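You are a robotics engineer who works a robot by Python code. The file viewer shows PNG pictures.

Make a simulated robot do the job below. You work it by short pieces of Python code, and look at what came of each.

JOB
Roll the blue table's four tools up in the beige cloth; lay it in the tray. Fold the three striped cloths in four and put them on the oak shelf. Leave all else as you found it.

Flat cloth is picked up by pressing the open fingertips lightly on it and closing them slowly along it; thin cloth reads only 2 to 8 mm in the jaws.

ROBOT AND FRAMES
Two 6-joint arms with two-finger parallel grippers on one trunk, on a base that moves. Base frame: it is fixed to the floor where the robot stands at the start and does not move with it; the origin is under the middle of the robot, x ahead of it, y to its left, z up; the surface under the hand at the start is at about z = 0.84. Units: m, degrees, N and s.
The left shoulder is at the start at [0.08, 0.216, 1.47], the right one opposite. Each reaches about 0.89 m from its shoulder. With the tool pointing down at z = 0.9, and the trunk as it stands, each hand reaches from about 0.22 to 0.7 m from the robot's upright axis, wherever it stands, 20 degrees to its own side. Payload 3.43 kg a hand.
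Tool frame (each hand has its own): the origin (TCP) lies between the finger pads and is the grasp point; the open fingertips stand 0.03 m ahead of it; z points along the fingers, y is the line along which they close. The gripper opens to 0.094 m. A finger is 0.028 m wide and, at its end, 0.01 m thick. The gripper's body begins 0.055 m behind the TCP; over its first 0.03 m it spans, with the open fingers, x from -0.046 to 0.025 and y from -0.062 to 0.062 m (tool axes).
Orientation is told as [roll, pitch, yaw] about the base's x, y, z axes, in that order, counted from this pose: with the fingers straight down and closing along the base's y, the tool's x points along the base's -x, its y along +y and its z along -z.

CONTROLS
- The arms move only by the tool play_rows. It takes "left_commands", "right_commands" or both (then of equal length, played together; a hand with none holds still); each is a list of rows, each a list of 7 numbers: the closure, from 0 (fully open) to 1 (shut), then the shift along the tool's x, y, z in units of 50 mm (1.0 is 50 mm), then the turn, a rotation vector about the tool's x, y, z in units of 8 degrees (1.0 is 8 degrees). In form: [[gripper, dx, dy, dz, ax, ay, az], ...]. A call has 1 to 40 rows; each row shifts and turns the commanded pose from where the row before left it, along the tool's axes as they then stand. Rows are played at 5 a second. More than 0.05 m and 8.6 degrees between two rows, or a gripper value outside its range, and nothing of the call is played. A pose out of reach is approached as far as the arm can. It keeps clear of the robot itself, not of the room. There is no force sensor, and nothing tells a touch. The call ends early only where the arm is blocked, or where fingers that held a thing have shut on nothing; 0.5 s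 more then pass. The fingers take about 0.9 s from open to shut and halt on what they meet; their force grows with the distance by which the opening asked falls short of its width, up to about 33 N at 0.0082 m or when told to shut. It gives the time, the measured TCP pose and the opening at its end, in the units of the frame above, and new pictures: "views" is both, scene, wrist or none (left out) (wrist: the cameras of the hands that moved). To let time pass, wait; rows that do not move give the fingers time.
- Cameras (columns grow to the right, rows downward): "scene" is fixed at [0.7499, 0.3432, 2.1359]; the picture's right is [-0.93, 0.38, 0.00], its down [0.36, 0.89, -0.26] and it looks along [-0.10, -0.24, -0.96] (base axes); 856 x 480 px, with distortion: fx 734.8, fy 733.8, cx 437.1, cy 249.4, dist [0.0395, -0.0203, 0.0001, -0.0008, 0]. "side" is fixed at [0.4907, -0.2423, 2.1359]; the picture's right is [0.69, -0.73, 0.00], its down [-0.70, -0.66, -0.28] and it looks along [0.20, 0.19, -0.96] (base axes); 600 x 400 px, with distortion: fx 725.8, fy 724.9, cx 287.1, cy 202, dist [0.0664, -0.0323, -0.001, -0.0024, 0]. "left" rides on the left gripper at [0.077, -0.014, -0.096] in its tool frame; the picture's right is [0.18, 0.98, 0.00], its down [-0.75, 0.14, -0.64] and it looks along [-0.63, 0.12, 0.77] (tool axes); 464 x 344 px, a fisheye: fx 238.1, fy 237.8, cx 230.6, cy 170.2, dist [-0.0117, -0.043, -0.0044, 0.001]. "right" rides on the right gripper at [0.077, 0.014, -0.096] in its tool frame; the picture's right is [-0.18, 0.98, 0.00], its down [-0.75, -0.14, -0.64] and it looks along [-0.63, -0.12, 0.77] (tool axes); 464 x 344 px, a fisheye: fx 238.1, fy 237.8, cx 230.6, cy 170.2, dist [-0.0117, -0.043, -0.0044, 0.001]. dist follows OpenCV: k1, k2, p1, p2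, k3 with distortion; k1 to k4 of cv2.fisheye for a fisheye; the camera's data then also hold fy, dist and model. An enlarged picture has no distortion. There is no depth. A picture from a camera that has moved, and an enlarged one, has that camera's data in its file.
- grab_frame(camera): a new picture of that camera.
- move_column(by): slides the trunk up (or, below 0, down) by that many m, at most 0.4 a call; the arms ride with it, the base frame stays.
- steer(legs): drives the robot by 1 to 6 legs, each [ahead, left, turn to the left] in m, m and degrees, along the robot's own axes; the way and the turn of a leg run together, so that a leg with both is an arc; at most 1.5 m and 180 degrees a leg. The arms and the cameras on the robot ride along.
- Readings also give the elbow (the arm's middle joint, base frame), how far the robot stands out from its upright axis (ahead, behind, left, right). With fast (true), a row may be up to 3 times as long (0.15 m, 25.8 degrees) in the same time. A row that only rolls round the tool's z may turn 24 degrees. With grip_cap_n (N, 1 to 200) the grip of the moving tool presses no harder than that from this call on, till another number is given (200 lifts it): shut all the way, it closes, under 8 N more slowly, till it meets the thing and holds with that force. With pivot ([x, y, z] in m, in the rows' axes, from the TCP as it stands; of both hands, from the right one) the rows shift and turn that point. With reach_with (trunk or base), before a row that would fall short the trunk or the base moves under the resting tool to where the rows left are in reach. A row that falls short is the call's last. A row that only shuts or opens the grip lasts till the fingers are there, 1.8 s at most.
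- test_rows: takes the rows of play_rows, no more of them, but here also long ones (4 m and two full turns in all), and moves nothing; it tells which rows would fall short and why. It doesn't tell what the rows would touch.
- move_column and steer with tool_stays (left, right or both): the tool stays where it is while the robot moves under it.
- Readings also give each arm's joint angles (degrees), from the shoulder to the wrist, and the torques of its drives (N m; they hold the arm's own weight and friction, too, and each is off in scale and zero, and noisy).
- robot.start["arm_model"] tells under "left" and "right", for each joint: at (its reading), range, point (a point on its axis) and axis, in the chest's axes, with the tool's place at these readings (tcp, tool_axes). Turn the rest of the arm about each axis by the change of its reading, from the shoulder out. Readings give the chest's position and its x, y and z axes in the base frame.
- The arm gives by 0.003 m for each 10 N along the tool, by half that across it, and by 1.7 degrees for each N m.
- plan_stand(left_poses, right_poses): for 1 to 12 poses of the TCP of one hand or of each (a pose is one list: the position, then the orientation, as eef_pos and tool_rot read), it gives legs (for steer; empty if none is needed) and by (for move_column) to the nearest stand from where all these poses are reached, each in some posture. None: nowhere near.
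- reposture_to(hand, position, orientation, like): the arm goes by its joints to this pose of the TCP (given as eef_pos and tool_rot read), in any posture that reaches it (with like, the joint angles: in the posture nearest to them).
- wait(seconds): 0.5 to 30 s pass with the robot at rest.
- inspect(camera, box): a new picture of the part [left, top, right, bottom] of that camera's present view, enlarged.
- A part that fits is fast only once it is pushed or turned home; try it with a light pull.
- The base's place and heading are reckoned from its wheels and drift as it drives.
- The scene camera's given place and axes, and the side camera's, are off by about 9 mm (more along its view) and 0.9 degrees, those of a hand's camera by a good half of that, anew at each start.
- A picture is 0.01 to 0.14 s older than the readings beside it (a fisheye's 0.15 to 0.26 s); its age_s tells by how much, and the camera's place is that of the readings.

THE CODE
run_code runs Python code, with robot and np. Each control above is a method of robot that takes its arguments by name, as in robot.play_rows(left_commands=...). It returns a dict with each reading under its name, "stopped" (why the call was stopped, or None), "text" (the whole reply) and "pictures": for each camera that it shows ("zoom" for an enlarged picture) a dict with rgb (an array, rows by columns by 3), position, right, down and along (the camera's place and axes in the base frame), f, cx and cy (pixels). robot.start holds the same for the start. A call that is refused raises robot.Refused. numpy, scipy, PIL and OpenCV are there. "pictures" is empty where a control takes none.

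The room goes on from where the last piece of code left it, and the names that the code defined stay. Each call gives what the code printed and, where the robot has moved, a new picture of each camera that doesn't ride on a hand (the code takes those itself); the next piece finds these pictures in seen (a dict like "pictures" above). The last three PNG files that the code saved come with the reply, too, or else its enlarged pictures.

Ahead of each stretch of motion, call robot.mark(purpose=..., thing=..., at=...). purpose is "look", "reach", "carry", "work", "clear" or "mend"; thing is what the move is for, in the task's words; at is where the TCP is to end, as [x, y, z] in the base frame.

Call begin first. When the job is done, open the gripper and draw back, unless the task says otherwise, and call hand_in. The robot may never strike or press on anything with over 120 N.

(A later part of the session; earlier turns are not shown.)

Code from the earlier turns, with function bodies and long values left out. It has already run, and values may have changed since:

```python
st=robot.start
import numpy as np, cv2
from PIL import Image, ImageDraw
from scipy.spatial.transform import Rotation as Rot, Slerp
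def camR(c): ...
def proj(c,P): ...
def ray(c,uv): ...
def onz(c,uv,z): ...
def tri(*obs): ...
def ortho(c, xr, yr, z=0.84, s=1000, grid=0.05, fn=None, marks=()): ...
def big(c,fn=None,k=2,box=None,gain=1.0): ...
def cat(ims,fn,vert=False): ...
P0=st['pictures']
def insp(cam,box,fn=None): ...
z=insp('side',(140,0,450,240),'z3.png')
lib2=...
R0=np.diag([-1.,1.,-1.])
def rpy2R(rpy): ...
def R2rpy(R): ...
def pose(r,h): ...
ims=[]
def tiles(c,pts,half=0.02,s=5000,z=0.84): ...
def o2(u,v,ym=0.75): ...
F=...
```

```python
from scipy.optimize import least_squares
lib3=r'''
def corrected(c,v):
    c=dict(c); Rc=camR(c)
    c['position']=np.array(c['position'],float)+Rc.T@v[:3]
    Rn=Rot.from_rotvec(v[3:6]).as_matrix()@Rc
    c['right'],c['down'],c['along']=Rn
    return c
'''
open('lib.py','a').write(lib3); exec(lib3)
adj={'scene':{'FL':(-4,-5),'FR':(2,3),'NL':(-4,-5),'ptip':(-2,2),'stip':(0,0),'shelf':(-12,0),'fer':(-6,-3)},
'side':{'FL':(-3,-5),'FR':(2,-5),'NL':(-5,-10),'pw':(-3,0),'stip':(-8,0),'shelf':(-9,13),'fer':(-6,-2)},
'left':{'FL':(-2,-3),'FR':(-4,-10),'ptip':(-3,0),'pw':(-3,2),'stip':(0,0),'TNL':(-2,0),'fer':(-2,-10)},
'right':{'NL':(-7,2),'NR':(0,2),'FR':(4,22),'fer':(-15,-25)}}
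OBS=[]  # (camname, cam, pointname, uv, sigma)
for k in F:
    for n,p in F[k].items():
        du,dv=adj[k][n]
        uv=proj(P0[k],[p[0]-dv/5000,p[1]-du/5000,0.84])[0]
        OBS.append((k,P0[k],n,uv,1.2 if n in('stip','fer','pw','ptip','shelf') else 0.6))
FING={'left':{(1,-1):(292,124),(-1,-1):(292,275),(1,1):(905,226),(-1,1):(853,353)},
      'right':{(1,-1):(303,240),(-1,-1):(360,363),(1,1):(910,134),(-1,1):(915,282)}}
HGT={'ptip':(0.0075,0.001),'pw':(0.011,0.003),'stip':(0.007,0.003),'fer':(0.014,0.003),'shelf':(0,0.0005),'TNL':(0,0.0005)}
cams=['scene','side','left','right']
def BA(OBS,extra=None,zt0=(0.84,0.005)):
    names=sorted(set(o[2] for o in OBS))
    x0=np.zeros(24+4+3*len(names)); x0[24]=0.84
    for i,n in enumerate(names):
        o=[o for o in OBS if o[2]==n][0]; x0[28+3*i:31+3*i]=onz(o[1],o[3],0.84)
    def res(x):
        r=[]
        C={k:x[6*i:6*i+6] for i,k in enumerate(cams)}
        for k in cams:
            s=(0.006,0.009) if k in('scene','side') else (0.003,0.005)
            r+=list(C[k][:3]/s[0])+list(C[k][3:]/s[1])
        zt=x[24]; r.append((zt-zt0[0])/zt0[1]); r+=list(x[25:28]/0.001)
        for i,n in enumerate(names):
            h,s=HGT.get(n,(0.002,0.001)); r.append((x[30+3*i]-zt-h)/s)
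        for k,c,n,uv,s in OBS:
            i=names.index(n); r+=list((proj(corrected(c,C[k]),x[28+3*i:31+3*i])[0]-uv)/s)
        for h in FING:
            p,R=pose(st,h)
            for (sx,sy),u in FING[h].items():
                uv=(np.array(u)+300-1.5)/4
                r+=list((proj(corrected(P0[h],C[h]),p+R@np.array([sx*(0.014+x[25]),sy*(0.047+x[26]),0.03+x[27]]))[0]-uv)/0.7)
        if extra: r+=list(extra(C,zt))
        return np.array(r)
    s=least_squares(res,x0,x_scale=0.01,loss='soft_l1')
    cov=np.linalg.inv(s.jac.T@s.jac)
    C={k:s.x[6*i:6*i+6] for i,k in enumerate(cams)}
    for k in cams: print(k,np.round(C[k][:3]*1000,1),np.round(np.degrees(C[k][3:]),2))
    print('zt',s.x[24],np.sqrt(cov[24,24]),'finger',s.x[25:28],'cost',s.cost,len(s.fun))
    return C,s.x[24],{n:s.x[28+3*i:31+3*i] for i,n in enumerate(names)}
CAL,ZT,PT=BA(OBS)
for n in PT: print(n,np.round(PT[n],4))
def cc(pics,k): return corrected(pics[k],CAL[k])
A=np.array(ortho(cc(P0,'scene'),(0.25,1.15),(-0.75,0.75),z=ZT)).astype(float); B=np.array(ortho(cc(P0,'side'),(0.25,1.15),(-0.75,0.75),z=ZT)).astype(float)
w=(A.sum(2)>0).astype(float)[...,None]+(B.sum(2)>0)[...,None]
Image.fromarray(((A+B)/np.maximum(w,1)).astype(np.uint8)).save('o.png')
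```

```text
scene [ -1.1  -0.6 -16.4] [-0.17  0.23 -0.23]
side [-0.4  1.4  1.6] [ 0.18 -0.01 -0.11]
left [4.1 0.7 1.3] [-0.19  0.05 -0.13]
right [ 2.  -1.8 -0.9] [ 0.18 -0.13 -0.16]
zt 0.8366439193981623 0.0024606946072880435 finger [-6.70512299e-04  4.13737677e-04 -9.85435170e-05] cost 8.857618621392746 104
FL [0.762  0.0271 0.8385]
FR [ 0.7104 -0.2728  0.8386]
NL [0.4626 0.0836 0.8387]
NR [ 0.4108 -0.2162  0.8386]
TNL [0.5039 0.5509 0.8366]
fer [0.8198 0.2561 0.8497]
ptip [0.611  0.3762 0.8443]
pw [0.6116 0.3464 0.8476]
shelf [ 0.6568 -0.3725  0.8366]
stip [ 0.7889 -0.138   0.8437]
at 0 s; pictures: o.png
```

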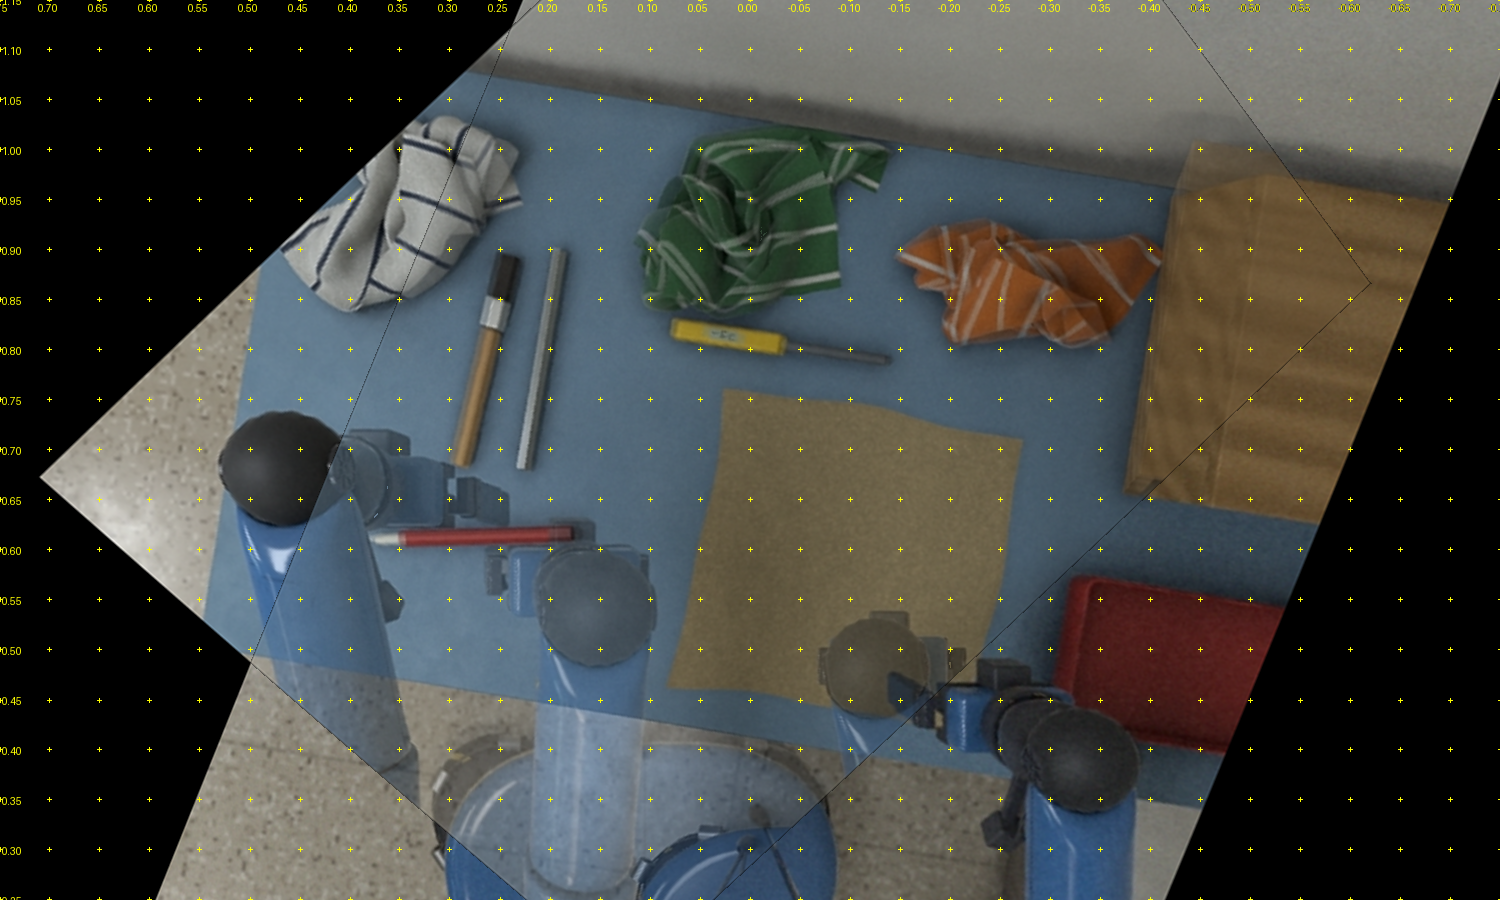

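```python
lib4=r'''
TY=-8.9
RT=Rot.from_euler('z',TY,degrees=True).as_matrix()   # table axes in base frame
def T2B(p): return RT@np.array(p,float)
def B2T(p): return RT.T@np.array(p,float)
def camT(pics,k,cal=None):
    c=corrected(pics[k],CAL[cal or k])
    for n in ('position','right','down','along'): c[n]=RT.T@c[n]
    return c
def poseT(r,h):
    p,R=pose(r,h); return RT.T@p,RT.T@R
def ori(yaw=0,fwd=0,side=0,az=0):
    # table frame; yaw of the jaws, then tilt: fwd>0 fingers point towards azimuth az (0=+a); side>0 fingers point to +b
    Rz=lambda d: Rot.from_euler('z',d,degrees=True).as_matrix()
    return Rot.from_euler('x',side,degrees=True).as_matrix()@Rz(az)@Rot.from_euler('y',-fwd,degrees=True).as_matrix()@Rz(-az)@Rz(yaw)@R0
AM=robot.start['arm_model']
JI=[0,1,3,4,5,6]
def fk(h,q,pts=False):
    m=AM[h]; R=np.eye(3); t=np.zeros(3); P=[]
    for i in range(7):
        pt=np.array(m['point'][i]); P.append(R@pt+t)
        if i==2: continue
        ax=np.array(m['axis'][i]); ax=ax/np.linalg.norm(ax)
        Ri=cv2.Rodrigues(ax*np.radians(q[i]-m['at'][i]))[0]
        t=R@(pt-Ri@pt)+t; R=R@Ri
    p=R@np.array(m['tcp'])+t; Rt=R@np.array(m['tool_axes']).T
    return (p,Rt,P) if pts else (p,Rt)
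def chestT(r):
    return RT.T@np.array(r['chest position']), RT.T@np.array(r['chest axes']).T
def ik(h,p,R,chest,q0=None):
    cp,cR=chest; pl=cR.T@(np.array(p)-cp); Rl=cR.T@R
    q=np.array(AM[h]['at'] if q0 is None else q0,float); rg=np.array(AM[h]['range'])
    def f(x):
        qq=np.zeros(7); qq[JI]=x; a,b=fk(h,qq)
        return np.r_[(a-pl),0.2*Rot.from_matrix(b@Rl.T).as_rotvec()]
    s=least_squares(f,np.clip(q[JI],rg[JI,0]+.01,rg[JI,1]-.01),bounds=(rg[JI,0],rg[JI,1]),xtol=1e-6,ftol=1e-8,max_nfev=60)
    q[JI]=s.x
    P=fk(h,q,True)[2]
    return q,np.linalg.norm(s.fun),cp+cR@P[3]
'''
open('lib.py','a').write(lib4); exec(lib4)
S=camT(P0,'scene'); Dd=camT(P0,'side'); Lc=camT(P0,'left'); Rc=camT(P0,'right')
np.set_printoptions(precision=4,suppress=True,linewidth=150)
print('shelf top NL',tri((S,(338,46.5)),(Dd,(411,388))))
print('shelf top FL',tri((S,(171.5,81)),(Dd,(568,270))))
print('stay anchor',tri((S,(573,187)),(Dd,(110,390))))
print('wall',onz(S,(560,68),0),onz(S,(790,17),0))
for z in (0.1,0.2,0.3): print('base front',onz(S,(534,190),z),onz(S,(545,190),z), onz(Dd,(60,352),z),onz(Dd,(90,366),z))
print({n:B2T(PT[n]) for n in PT})
ortho(S,(0.35,1.1),(-0.7,0.7),z=ZT,fn='o1.png');ortho(Dd,(0.35,1.1),(-0.7,0.7),z=ZT,fn='o2.png')
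ortho(Rc,(0.35,1.1),(-0.8,0.2),z=ZT+0.04,fn='o3.png')
```

```text
shelf top NL (array([ 0.697 , -0.258 ,  0.9896]), array([0.0085, 0.0085]))
shelf top FL (array([ 1.0066, -0.2707,  0.9757]), array([0.0024, 0.0024]))
stay anchor (array([0.3169, 0.0446, 0.8375]), array([0.0154, 0.0154]))
wall [ 0.032  -0.6279  0.    ] [-0.7503 -0.6277  0.    ]
base front [ 0.2467 -0.2088  0.1   ] [ 0.2151 -0.2012  0.1   ] [0.1264 0.3363 0.1   ] [0.1694 0.2548 0.1   ]
base front [ 0.2683 -0.1763  0.2   ] [ 0.2382 -0.169   0.2   ] [0.1459 0.3117 0.2   ] [0.1867 0.2343 0.2   ]
base front [ 0.2899 -0.1437  0.3   ] [ 0.2614 -0.1369  0.3   ] [0.1653 0.2871 0.3   ] [0.204  0.2137 0.3   ]
{'FL': array([0.7486, 0.1446, 0.8385]), 'FR': array([ 0.744 , -0.1596,  0.8386]), 'NL': array([0.4441, 0.1542, 0.8387]), 'NR': array([ 0.4394, -0.1501,  0.8386]), 'TNL': array([0.4126, 0.6222, 0.8366]), 'fer': array([0.7704, 0.3798, 0.8497]), 'ptip': array([0.5455, 0.4662, 0.8443]), 'pw': array([0.5507, 0.4368, 0.8476]), 'shelf': array([ 0.7065, -0.2664,  0.8366]), 'stip': array([ 0.8007, -0.0143,  0.8437])}
at 0 s; pictures: o1.png, o2.png, o3.png
```

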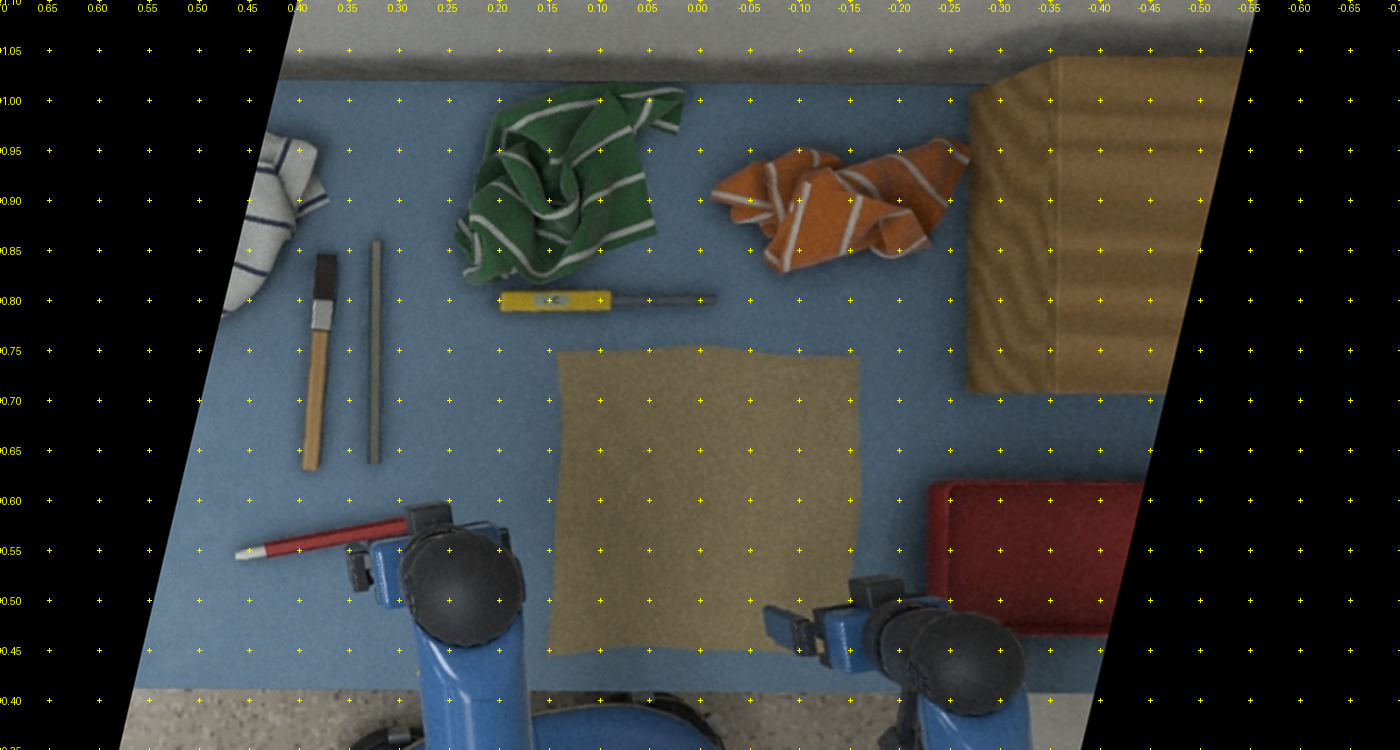

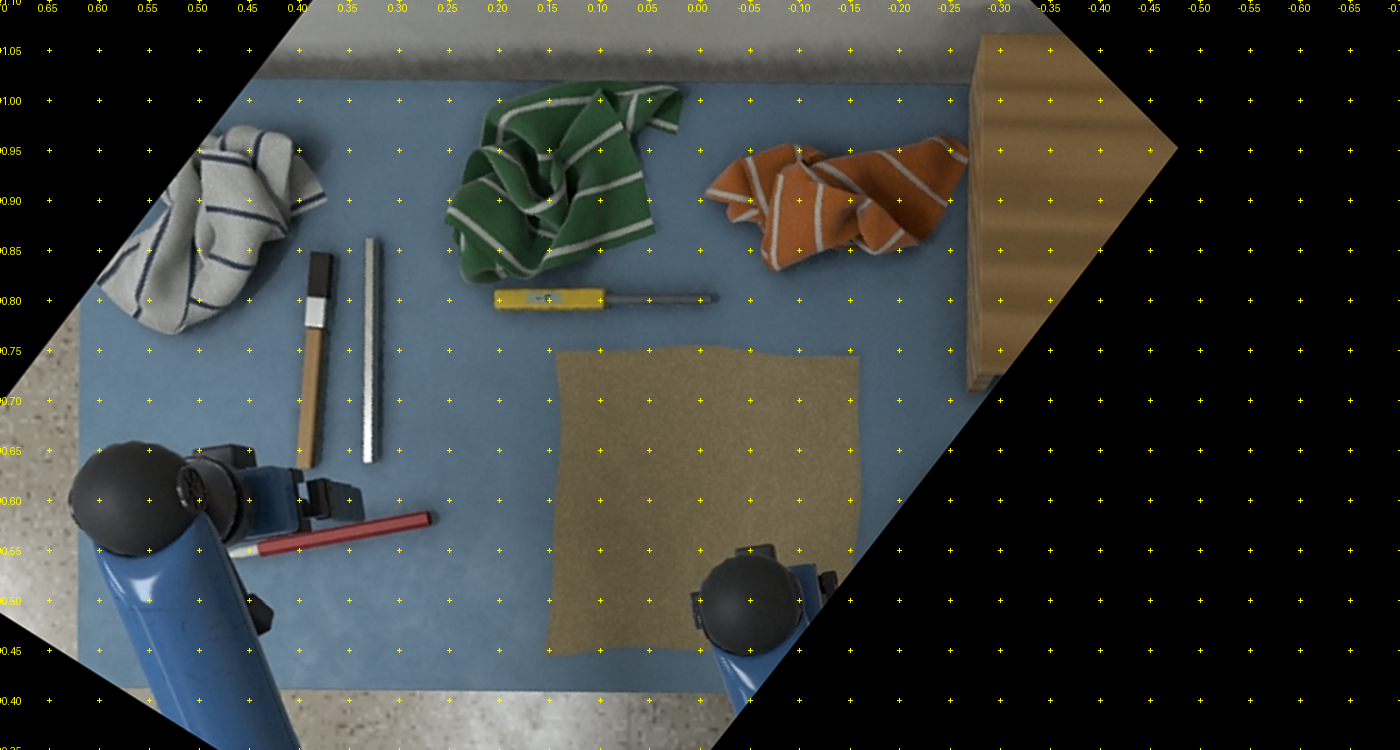

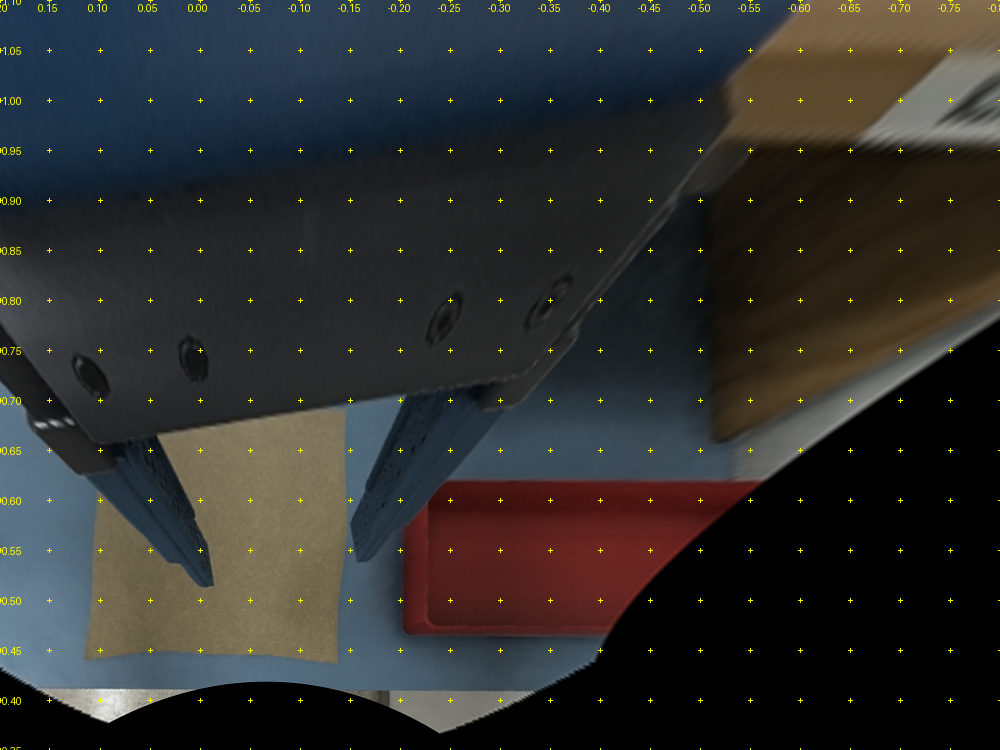

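```python
for ca,cz in ((0.13,1.47),(0.13,1.40),(0.10,1.42)):
    ch=(np.array([ca,0,cz]),np.eye(3)); print('chest',ca,cz)
    for nm,h,p,R in [('flap','left',(0.73,0.075,0.867),ori(-90)),('roll-30','left',(0.62,0.065,0.865),ori(-90,-30)),('roll-35','left',(0.56,0.065,0.865),ori(-90,-35)),('roll+60','left',(0.56,0.065,0.875),ori(-90,60)),('roll+60n','left',(0.46,0.065,0.875),ori(-90,60)),
        ('rod','left',(0.75,0.328,0.869),ori(0)),('brush','left',(0.745,0.383,0.869),ori(-3)),('screw','right',(0.80,0.11,0.869),ori(90)),('screwL','left',(0.80,0.11,0.869),ori(-90)),('screwL','left',(0.80,0.11,0.869),ori(-90,15)),('tray','right',(0.54,-0.41,0.88),ori(90))]:
        q,e,el=ik(h,p,R,ch); print('  ',nm,np.round(q),round(e,4),np.round(el,2))
```

```text
chest 0.13 1.47
   flap [-15.  37.   0.  36.   0. -73. -75.] 0.0 [0.45 0.15 1.2 ]
   roll-30 [-16.  45.   0.  12.   8. -87. -76.] 0.0004 [0.48 0.14 1.24]
   roll-35 [ -18.   28.    0.   44.   11. -105.  -72.] 0.0 [0.4  0.15 1.17]
   roll+60 [-41. -16.   0.  87. -64. -39.  -8.] 0.0 [0.16 0.26 1.11]
   roll+60n [-64. -24.   0.  94. -67. -58.   7.] 0.0 [0.16 0.32 1.12]
   rod [ 12.  42.   0.  26.  -0. -68. -12.] 0.0 [0.48 0.27 1.23]
   brush [ 17.  49.   0.  12.  -0. -61. -20.] 0.0022 [0.49 0.3  1.26]
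   screw [-29.  52.   0.  12.  -0. -51. -61.] 0.0764 [ 0.48 -0.07  1.27]
   screwL [-10.  50.   0.  12.   0. -58. -80.] 0.0269 [0.51 0.16 1.27]
   screwL [-11.  42.   0.  25.  -4. -52. -77.] 0.0 [0.47 0.16 1.23]
   tray [  30.    4.    0.   87.   -0.  -92. -120.] 0.0 [ 0.27 -0.25  1.11]
chest 0.13 1.4
   flap [-15.  32.   0.  58.   0. -90. -75.] 0.0 [0.42 0.16 1.11]
   roll-30 [ -16.   32.    0.   52.    9. -113.  -72.] 0.0 [0.42 0.15 1.11]
   roll-35 [ -18.   25.    0.   59.   12. -115.  -70.] 0.0251 [0.39 0.16 1.09]
   roll+60 [-41. -19.   0. 103. -53. -46. -24.] 0.0 [0.15 0.27 1.05]
   roll+60n [-64. -29.   0. 109. -61. -63.  -5.] 0.0 [0.15 0.34 1.06]
   rod [ 12.  35.   0.  53.  -0. -88. -12.] 0.0 [0.44 0.26 1.12]
   brush [ 17.  37.   0.  49.  -0. -86. -20.] 0.0 [0.44 0.29 1.13]
   screw [-29.  57.   0.  12.  -0. -61. -61.] 0.0488 [ 0.49 -0.06  1.23]
   screwL [-10.  52.   0.  19.   0. -72. -80.] 0.0 [0.51 0.16 1.21]
   screwL [-11.  34.   0.  53.  -3. -72. -78.] 0.0 [0.44 0.17 1.12]
   tray [  30.    5.    0.  100.   -0. -104. -120.] 0.0 [ 0.27 -0.25  1.04]
chest 0.1 1.42
   flap [-14.  40.   0.  39.   0. -79. -76.] 0.0 [0.43 0.15 1.17]
   roll-30 [ -16.   43.    0.   27.    8. -100.  -75.] 0.0 [0.45 0.14 1.18]
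   roll-35 [ -17.   30.    0.   50.   10. -113.  -72.] 0.0 [0.38 0.15 1.13]
   roll+60 [-37. -15.   0.  96. -53. -40. -25.] 0.0 [0.13 0.25 1.06]
   roll+60n [-56. -25.   0. 104. -61. -55.  -7.] 0.0 [0.11 0.32 1.08]
   rod [ 11.  46.   0.  29.  -0. -75. -11.] 0.0 [0.46 0.27 1.19]
   brush [ 16.  52.   0.  15.  -0. -68. -19.] 0.0 [0.48 0.3  1.23]
   screw [-28.  56.   0.  12.  -0. -55. -62.] 0.0743 [ 0.46 -0.07  1.25]
   screwL [-10.  55.   0.  12.   0. -62. -80.] 0.0258 [0.49 0.16 1.24]
   screwL [-11.  45.   0.  29.  -3. -59. -78.] 0.0 [0.46 0.16 1.19]
   tray [  28.    9.    0.   91.   -0. -100. -118.] 0.0 [ 0.26 -0.26  1.07]
at 0 s; pictures: none, as the robot has not moved
```

```python
a=insp('side',(270,140,370,250)); b=insp('side',(140,60,280,165)); c=insp('scene',(320,355,480,445)); d=insp('left',(180,40,340,210))
cat([Image.fromarray(x['rgb']) for x in (a,b)],'z1.png'); cat([Image.fromarray(x['rgb']) for x in (c,d)],'z2.png')
```

```text
at 0 s; pictures: z1.png, z2.png
```

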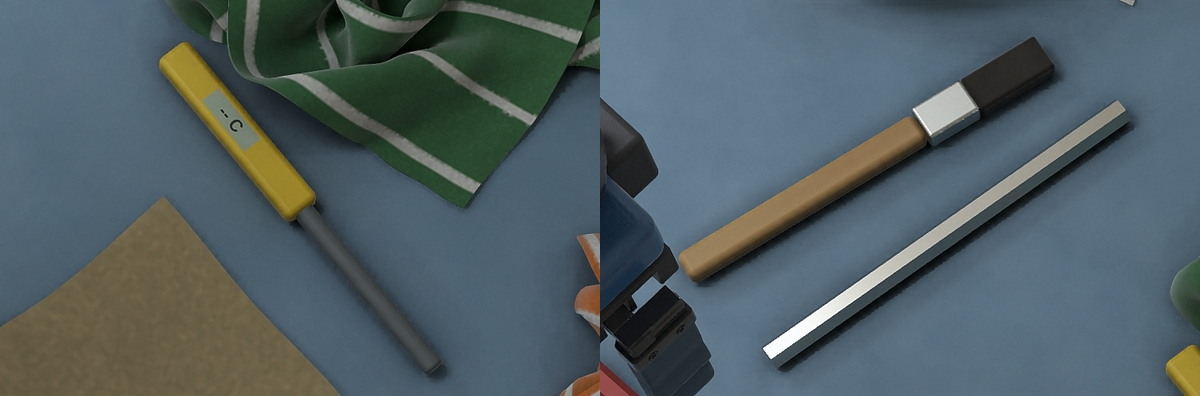

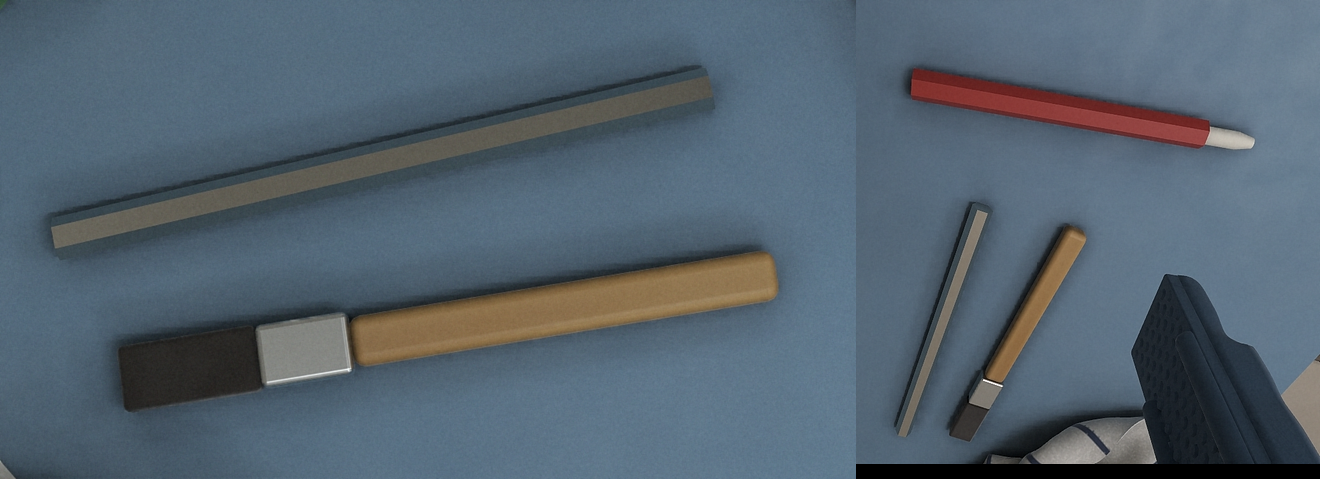

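```python
lib5=r'''
from scipy.interpolate import PchipInterpolator
CMD={}; GR={'left':0.0,'right':0.0}; LAST={}
ODO=np.zeros(3)  # true(table) = Rz(th)*told + (dx,dy)
def odoR(): return Rot.from_euler('z',ODO[2]).as_matrix()
def poseT(r,h):
    p,R=pose(r,h); return odoR()@RT.T@p+np.r_[ODO[:2],0],odoR()@RT.T@R
def chestT(r):
    return odoR()@RT.T@np.array(r['chest position'])+np.r_[ODO[:2],0], odoR()@RT.T@np.array(r['chest axes']).T
def camT(pics,k,cal=None):
    c=corrected(pics[k],CAL[cal or k]); M=RT.T
    if (cal or k) in ('left','right'):
        M=odoR()@RT.T
    for n in ('position','right','down','along'): c[n]=M@c[n]
    if (cal or k) in ('left','right'): c['position']=c['position']+np.r_[ODO[:2],0]
    return c
def sync(r,hands=('left','right')):
    LAST['r']=r
    for h in hands: CMD[h]=poseT(r,h)
def W(w): return float(np.clip(1-w/0.094,0,1))
def K(p=None,R=None,g=None,n=None,v=0.04,w=7.5,lin=False): return dict(p=p,R=R,g=g,n=n,v=v,w=w,lin=lin)
def resolve(h,keys):
    p,R=CMD[h]; g=GR[h]; out=[]
    for k in keys:
        p2=p if k['p'] is None else np.array(k['p'],float); R2=R if k['R'] is None else k['R']; g2=g if k['g'] is None else k['g']
        n=k['n'] or max(1,int(np.ceil(max(np.linalg.norm(p2-p)/k['v'],np.degrees(Rot.from_matrix(R.T@R2).magnitude())/k['w'])-1e-6)))
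        out.append([n,p2,R2,g2,k['lin']]); p,R,g=p2,R2,g2
    return out
def sample(h,ks):
    p,R=CMD[h]; t=np.r_[0,np.cumsum([k[0] for k in ks])]
    Ps=np.array([p]+[k[1] for k in ks]); Rs=Rot.from_matrix([R]+[k[2] for k in ks]); G=[GR[h]]+[k[3] for k in ks]
    tt=np.arange(1,t[-1]+1)
    Pl=np.stack([np.interp(tt,t,Ps[:,i]) for i in range(3)],1)
    P=PchipInterpolator(t,Ps)(tt) if len(t)>2 else Pl.copy()
    for i,k in enumerate(ks):
        if k[4]: P[t[i]:t[i+1]]=Pl[t[i]:t[i+1]]
    return P,Slerp(t,Rs)(tt).as_matrix(),np.interp(tt,t,G)
def torows(h,P,Rs,G):
    p,R=CMD[h]; rows=[]
    for p2,R2,g in zip(P,Rs,G):
        rows.append([float(np.clip(g,0,1))]+list(map(float,R.T@(p2-p)/0.05))+list(map(float,np.degrees(Rot.from_matrix(R.T@R2).as_rotvec())/8)))
        p,R=p2,R2
    return rows
def build(left=None,right=None,lock=True,fast=False):
    ks={h:resolve(h,k) for h,k in (('left',left),('right',right)) if k}
    for it in range(30):
        if len(ks)==2 and lock and len(ks['left'])==len(ks['right']):
            for a,b in zip(ks['left'],ks['right']): a[0]=b[0]=max(a[0],b[0])
        S={h:sample(h,ks[h]) for h in ks}; bad=False
        for h in ks:
            st_=np.linalg.norm(np.diff(np.vstack([CMD[h][0],S[h][0]]),axis=0),axis=1); t=np.r_[0,np.cumsum([k[0] for k in ks[h]])]
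            for i,k in enumerate(ks[h]):
                if st_[t[i]:t[i+1]].max()>(0.149 if fast else 0.0495): k[0]+=1; bad=True
        if not bad: break
    N=max(len(S[h][0]) for h in S)
    for h in S:
        m=N-len(S[h][0]); S[h]=tuple(np.concatenate([x]+[x[-1:]]*m) for x in S[h])
    return S
def show(r,hands=('left','right')):
    s='t=%.1f stopped=%s chest=%s'%(r['clock'],r['stopped'],np.round(chestT(r)[0],3))
    for h in hands:
        p,R=poseT(r,h); e=(p-CMD[h][0])*1000; ea=np.degrees(Rot.from_matrix(CMD[h][1].T@R).magnitude())
        s+='\n %s p=%s err_mm=%s ang=%.1f w=%.4f q=%s tq=%s'%(h,np.round(p,4),np.round(e,1),ea,r[h+'_width'],np.round(r[h+'_joint angles']).astype(int).tolist(),r[h+'_joint torques'])
    print(s)
def go(left=None,right=None,test=False,views=None,lock=True,quiet=False,**kw):
    S=build(left,right,lock,kw.get('fast',False)); rows={h:torows(h,*S[h]) for h in S}; N=len(next(iter(rows.values())))
    if test:
        print('rows',N)
        if N>40:
            idx=np.unique(np.round(np.linspace(0,N-1,40)).astype(int)); rows={h:torows(h,*[x[idx] for x in S[h]]) for h in S}
        r=robot.test_rows(**{h+'_commands':rows[h] for h in rows}); print(r['text'][:900]); return S
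    for i in range(0,N,40):
        a={h+'_commands':rows[h][i:i+40] for h in rows}
        if views and i+40>=N: a['views']=views
        r=robot.play_rows(**a,**kw); LAST['r']=r; j=min(N,i+40)-1
        for h in S: CMD[h]=(S[h][0][j],S[h][1][j]); GR[h]=float(S[h][2][j])
        far=[h for h in S if np.linalg.norm(poseT(r,h)[0]-CMD[h][0])>0.012]
        if r['stopped'] or far:
            show(r,list(S)); print(r['text'][:700]); sync(r,list(S)); raise RuntimeError('stopped or short')
    if not quiet: print('rows',N,end=' '); show(r,list(S))
    return r
def mark(purpose,thing,p): robot.mark(purpose=purpose,thing=thing,at=[round(float(x),3) for x in RT@odoR().T@(np.array(p,float)-np.r_[ODO[:2],0])])
def grab(k): return camT(robot.grab_frame(camera=k)['pictures'],k)
def zoom(k,box): return camT(robot.inspect(camera=k,box=[int(x) for x in box])['pictures'],'zoom',k)
'''
open('lib.py','a').write(lib5); exec(lib5)
sync(st)
mark('reach','hex rod (square the base to the table)',(0.74,0.22,1.08))
r=robot.steer(legs=[[0.125,-0.01,-9.0]]); print(r['text']); sync(r)
P1={k:robot.grab_frame(camera=k)['pictures'][k] for k in cams}; r1=r
show(r)
cat([big(P1['left']),big(P1['right'])],'wr.png')
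ortho(camT(P1,'left'),(0.35,1.1),(-0.3,0.7),z=ZT,fn='o1.png');ortho(camT(P1,'right'),(0.35,1.1),(-0.7,0.3),z=ZT,fn='o2.png')
```

```text
clock: 1.7
left_eef_pos: [0.768, 0.0985, 1.077]
left_tool_rot: [0.1, 0.2, -9.1]
left_width: 0.094
left_joint angles: [0.4, 33.5, 0.0, 80.6, -0.1, -114.1, -0.4]
left_joint torques: [0.0, 21.67, -0.04, 6.32, 0.02, -0.16, -0.02]
left_elbow: [0.464, 0.145, 1.188]
right_eef_pos: [0.5796, -0.2521, 0.972]
right_tool_rot: [0.0, 0.2, -9.2]
right_width: 0.094
right_joint angles: [-8.2, 9.4, 0.0, 98.0, 0.0, -107.5, 8.3]
right_joint torques: [1.31, 11.13, 0.21, 6.96, 0.05, -0.3, -0.01]
right_elbow: [0.263, -0.247, 1.119]
trunk travel left (down, up): [-0.802, 0.038]
robot x, y, heading: [0.1247, -0.0178, -9.3]
stands out: [0.66, 0.39, 0.34, 0.34]
chest position: [0.1265, -0.0207, 1.4702]
chest axes: [[0.9874, -0.1585, -0.003], [0.1585, 0.9874, 0.0002], [0.0029, -0.0007, 1.0]]
t=1.7 stopped=None chest=[ 0.128 -0.001  1.47 ]
 left p=[0.7435 0.2161 1.077 ] err_mm=[0. 0. 0.] ang=0.0 w=0.0940 q=[0, 34, 0, 81, 0, -114, 0] tq=[0.0, 21.67, -0.04, 6.32, 0.02, -0.16, -0.02]
 right p=[ 0.6116 -0.1594  0.972 ] err_mm=[0. 0. 0.] ang=0.0 w=0.0940 q=[-8, 9, 0, 98, 0, -108, 8] tq=[1.31, 11.13, 0.21, 6.96, 0.05, -0.3, -0.01]
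at 2 s; pictures: scene, side, wr.png, o1.png, o2.png
```

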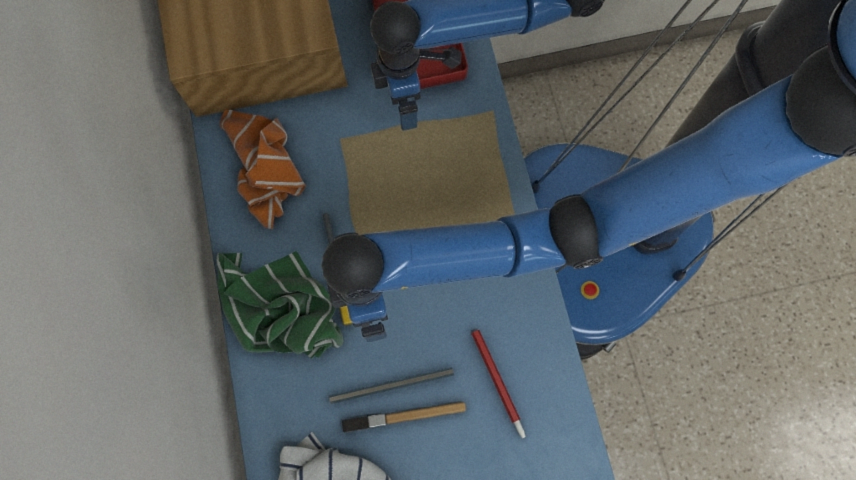

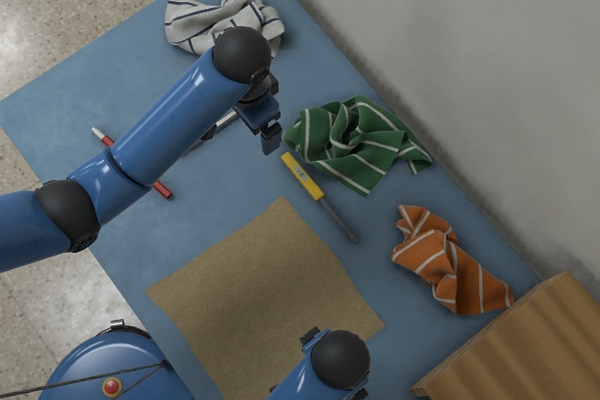

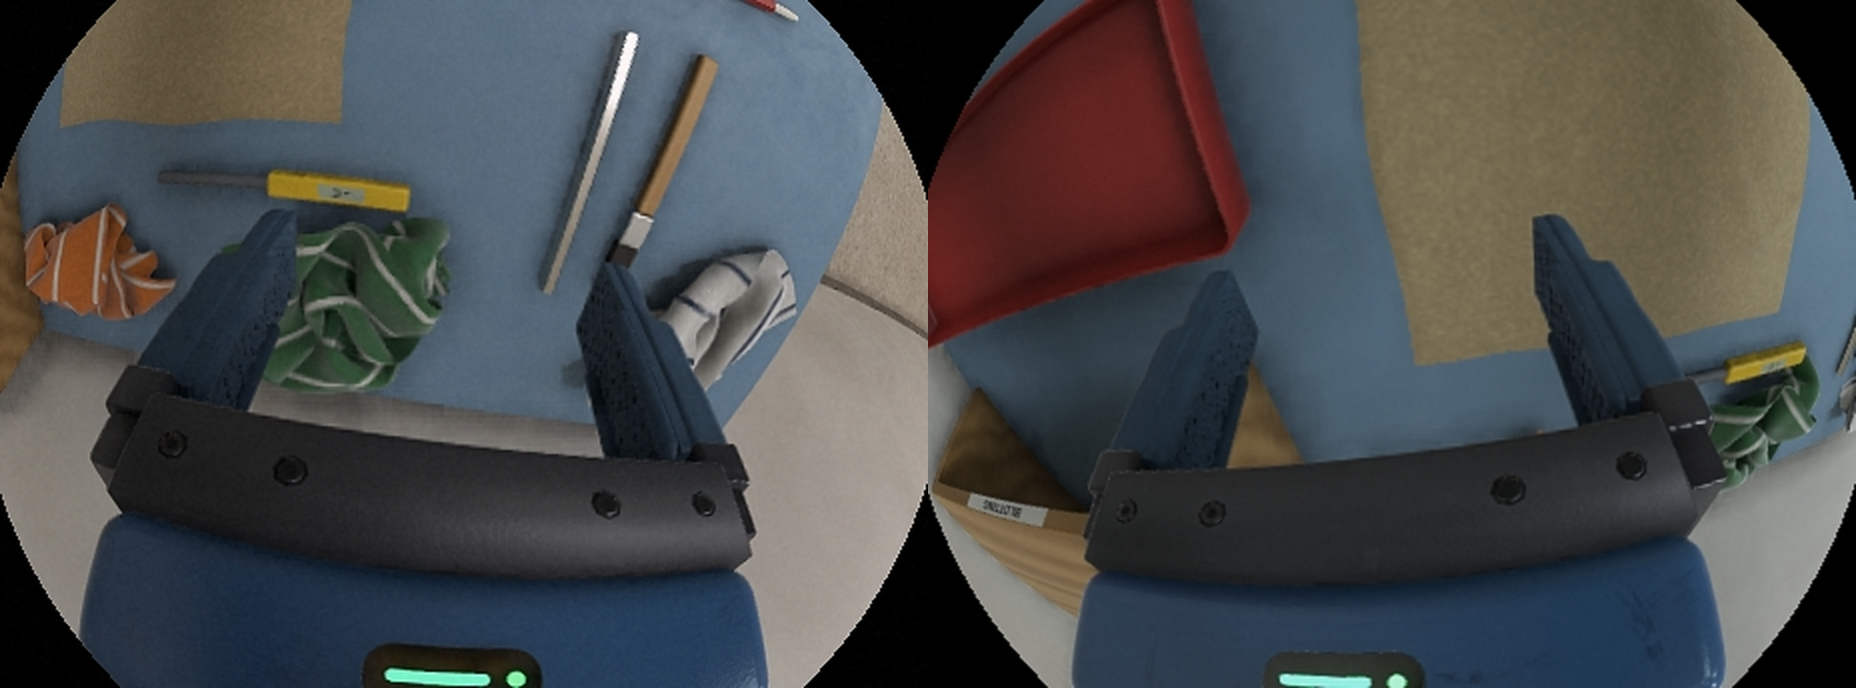

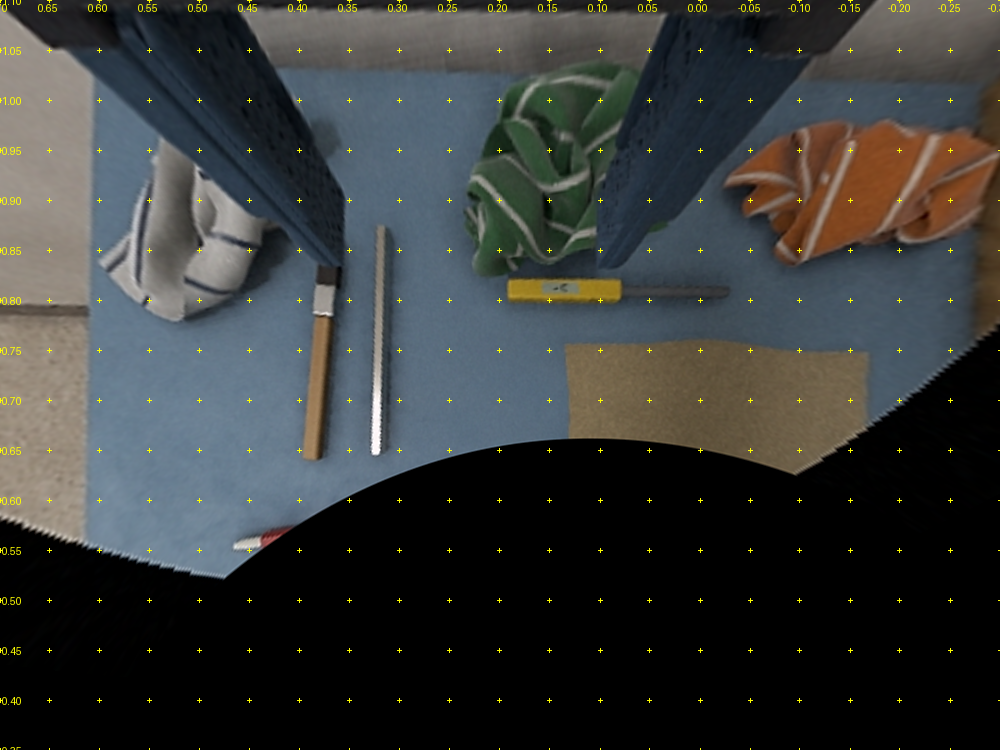

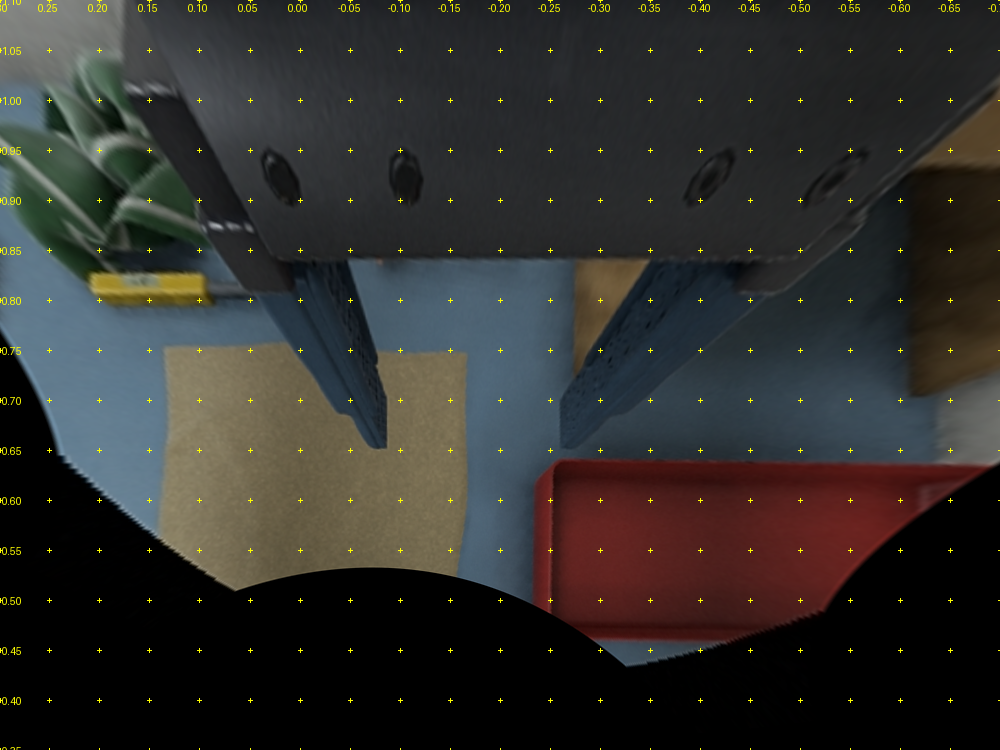

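```python
rr=robot.grab_frame(camera='left'); print([k for k in rr.keys()]); print(rr['text'][:600])
P1={k:robot.grab_frame(camera=k)['pictures'][k] for k in cams}
for k in ('left','right'): print(P1[k]['position'])
F1={'left':{'FL':(0.756,0.135),'FR':(0.748,-0.168),'ptip':(0.554,0.466),'stip':(0.808,-0.028),'fer':(0.785,0.377)},'right':{'FL':(0.753,0.135),'FR':(0.748,-0.167)}}
C1={k:camT(P1,k) for k in cams}
cat([tiles(C1[k],F1[k],z=ZT) for k in F1],'t.png',vert=True)
```

```text
['stopped', 'text', 'taken', 'pictures']
taken
[0.6904 0.0974 1.1734]
[ 0.5071 -0.2264  1.0677]
at 2 s; pictures: t.png
```

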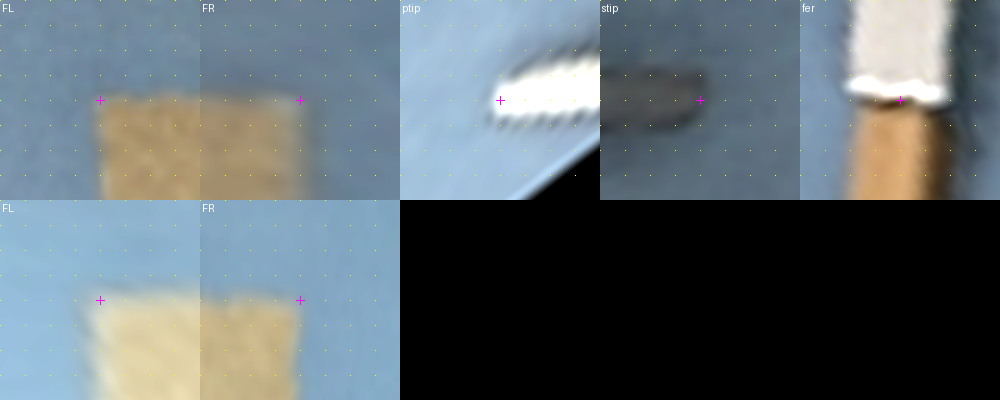

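```python
adj1={'left':{'FL':(-5,-2),'FR':(5,-3),'ptip':(-8,3),'stip':(5,-3),'fer':(-3,-3)},'right':{'FL':(-12,0),'FR':(2,2)}}
O1=[]
for k in F1:
    for n,p in F1[k].items():
        du,dv=adj1[k][n]; O1.append((k,P1[k],n,proj(C1[k],[p[0]-dv/5000,p[1]-du/5000,ZT])[0]))
def fitodo(O):
    def f(x):
        ODO[:]=x; return np.concatenate([proj(camT({k:c},k),B2T(PT[n]))[0]-uv for k,c,n,uv in O])
    s=least_squares(f,np.zeros(3),x_scale=0.01); ODO[:]=s.x; print(s.x,np.degrees(s.x[2]),np.round(s.fun,1))
fitodo(O1); sync(r1); show(r1)
ortho(camT(P1,'left'),(0.5,0.9),(-0.05,0.5),z=ZT+0.012,s=2500,fn='o1.png')
ortho(camT(P1,'scene'),(0.5,0.9),(-0.05,0.5),z=ZT+0.012,s=2500,fn='o2.png')
S_=go(left=[K((0.745,0.324,0.93),ori(0),W(0.045)),K((0.745,0.324,ZT+0.032))],test=True)
```

```text
[-0.0046 -0.0027  0.0142] 0.8136661774017397 [ 0.2 -0.4 -0.2 -0.8 -0.3  0.1  0.4 -0.3  0.4 -0.3 -0.1  1.8 -0.2  0.3]
t=1.7 stopped=None chest=[ 0.124 -0.002  1.47 ]
 left p=[0.7358 0.224  1.077 ] err_mm=[0. 0. 0.] ang=0.0 w=0.0940 q=[0, 34, 0, 81, 0, -114, 0] tq=[0.0, 21.67, -0.04, 6.32, 0.02, -0.16, -0.02]
 right p=[ 0.6092 -0.1534  0.972 ] err_mm=[0. 0. 0.] ang=0.0 w=0.0940 q=[-8, 9, 0, 98, 0, -108, 8] tq=[1.31, 11.13, 0.21, 6.96, 0.05, -0.3, -0.01]
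rows 7
every row is in reach
at 2 s; pictures: scene, side, o1.png, o2.png
```

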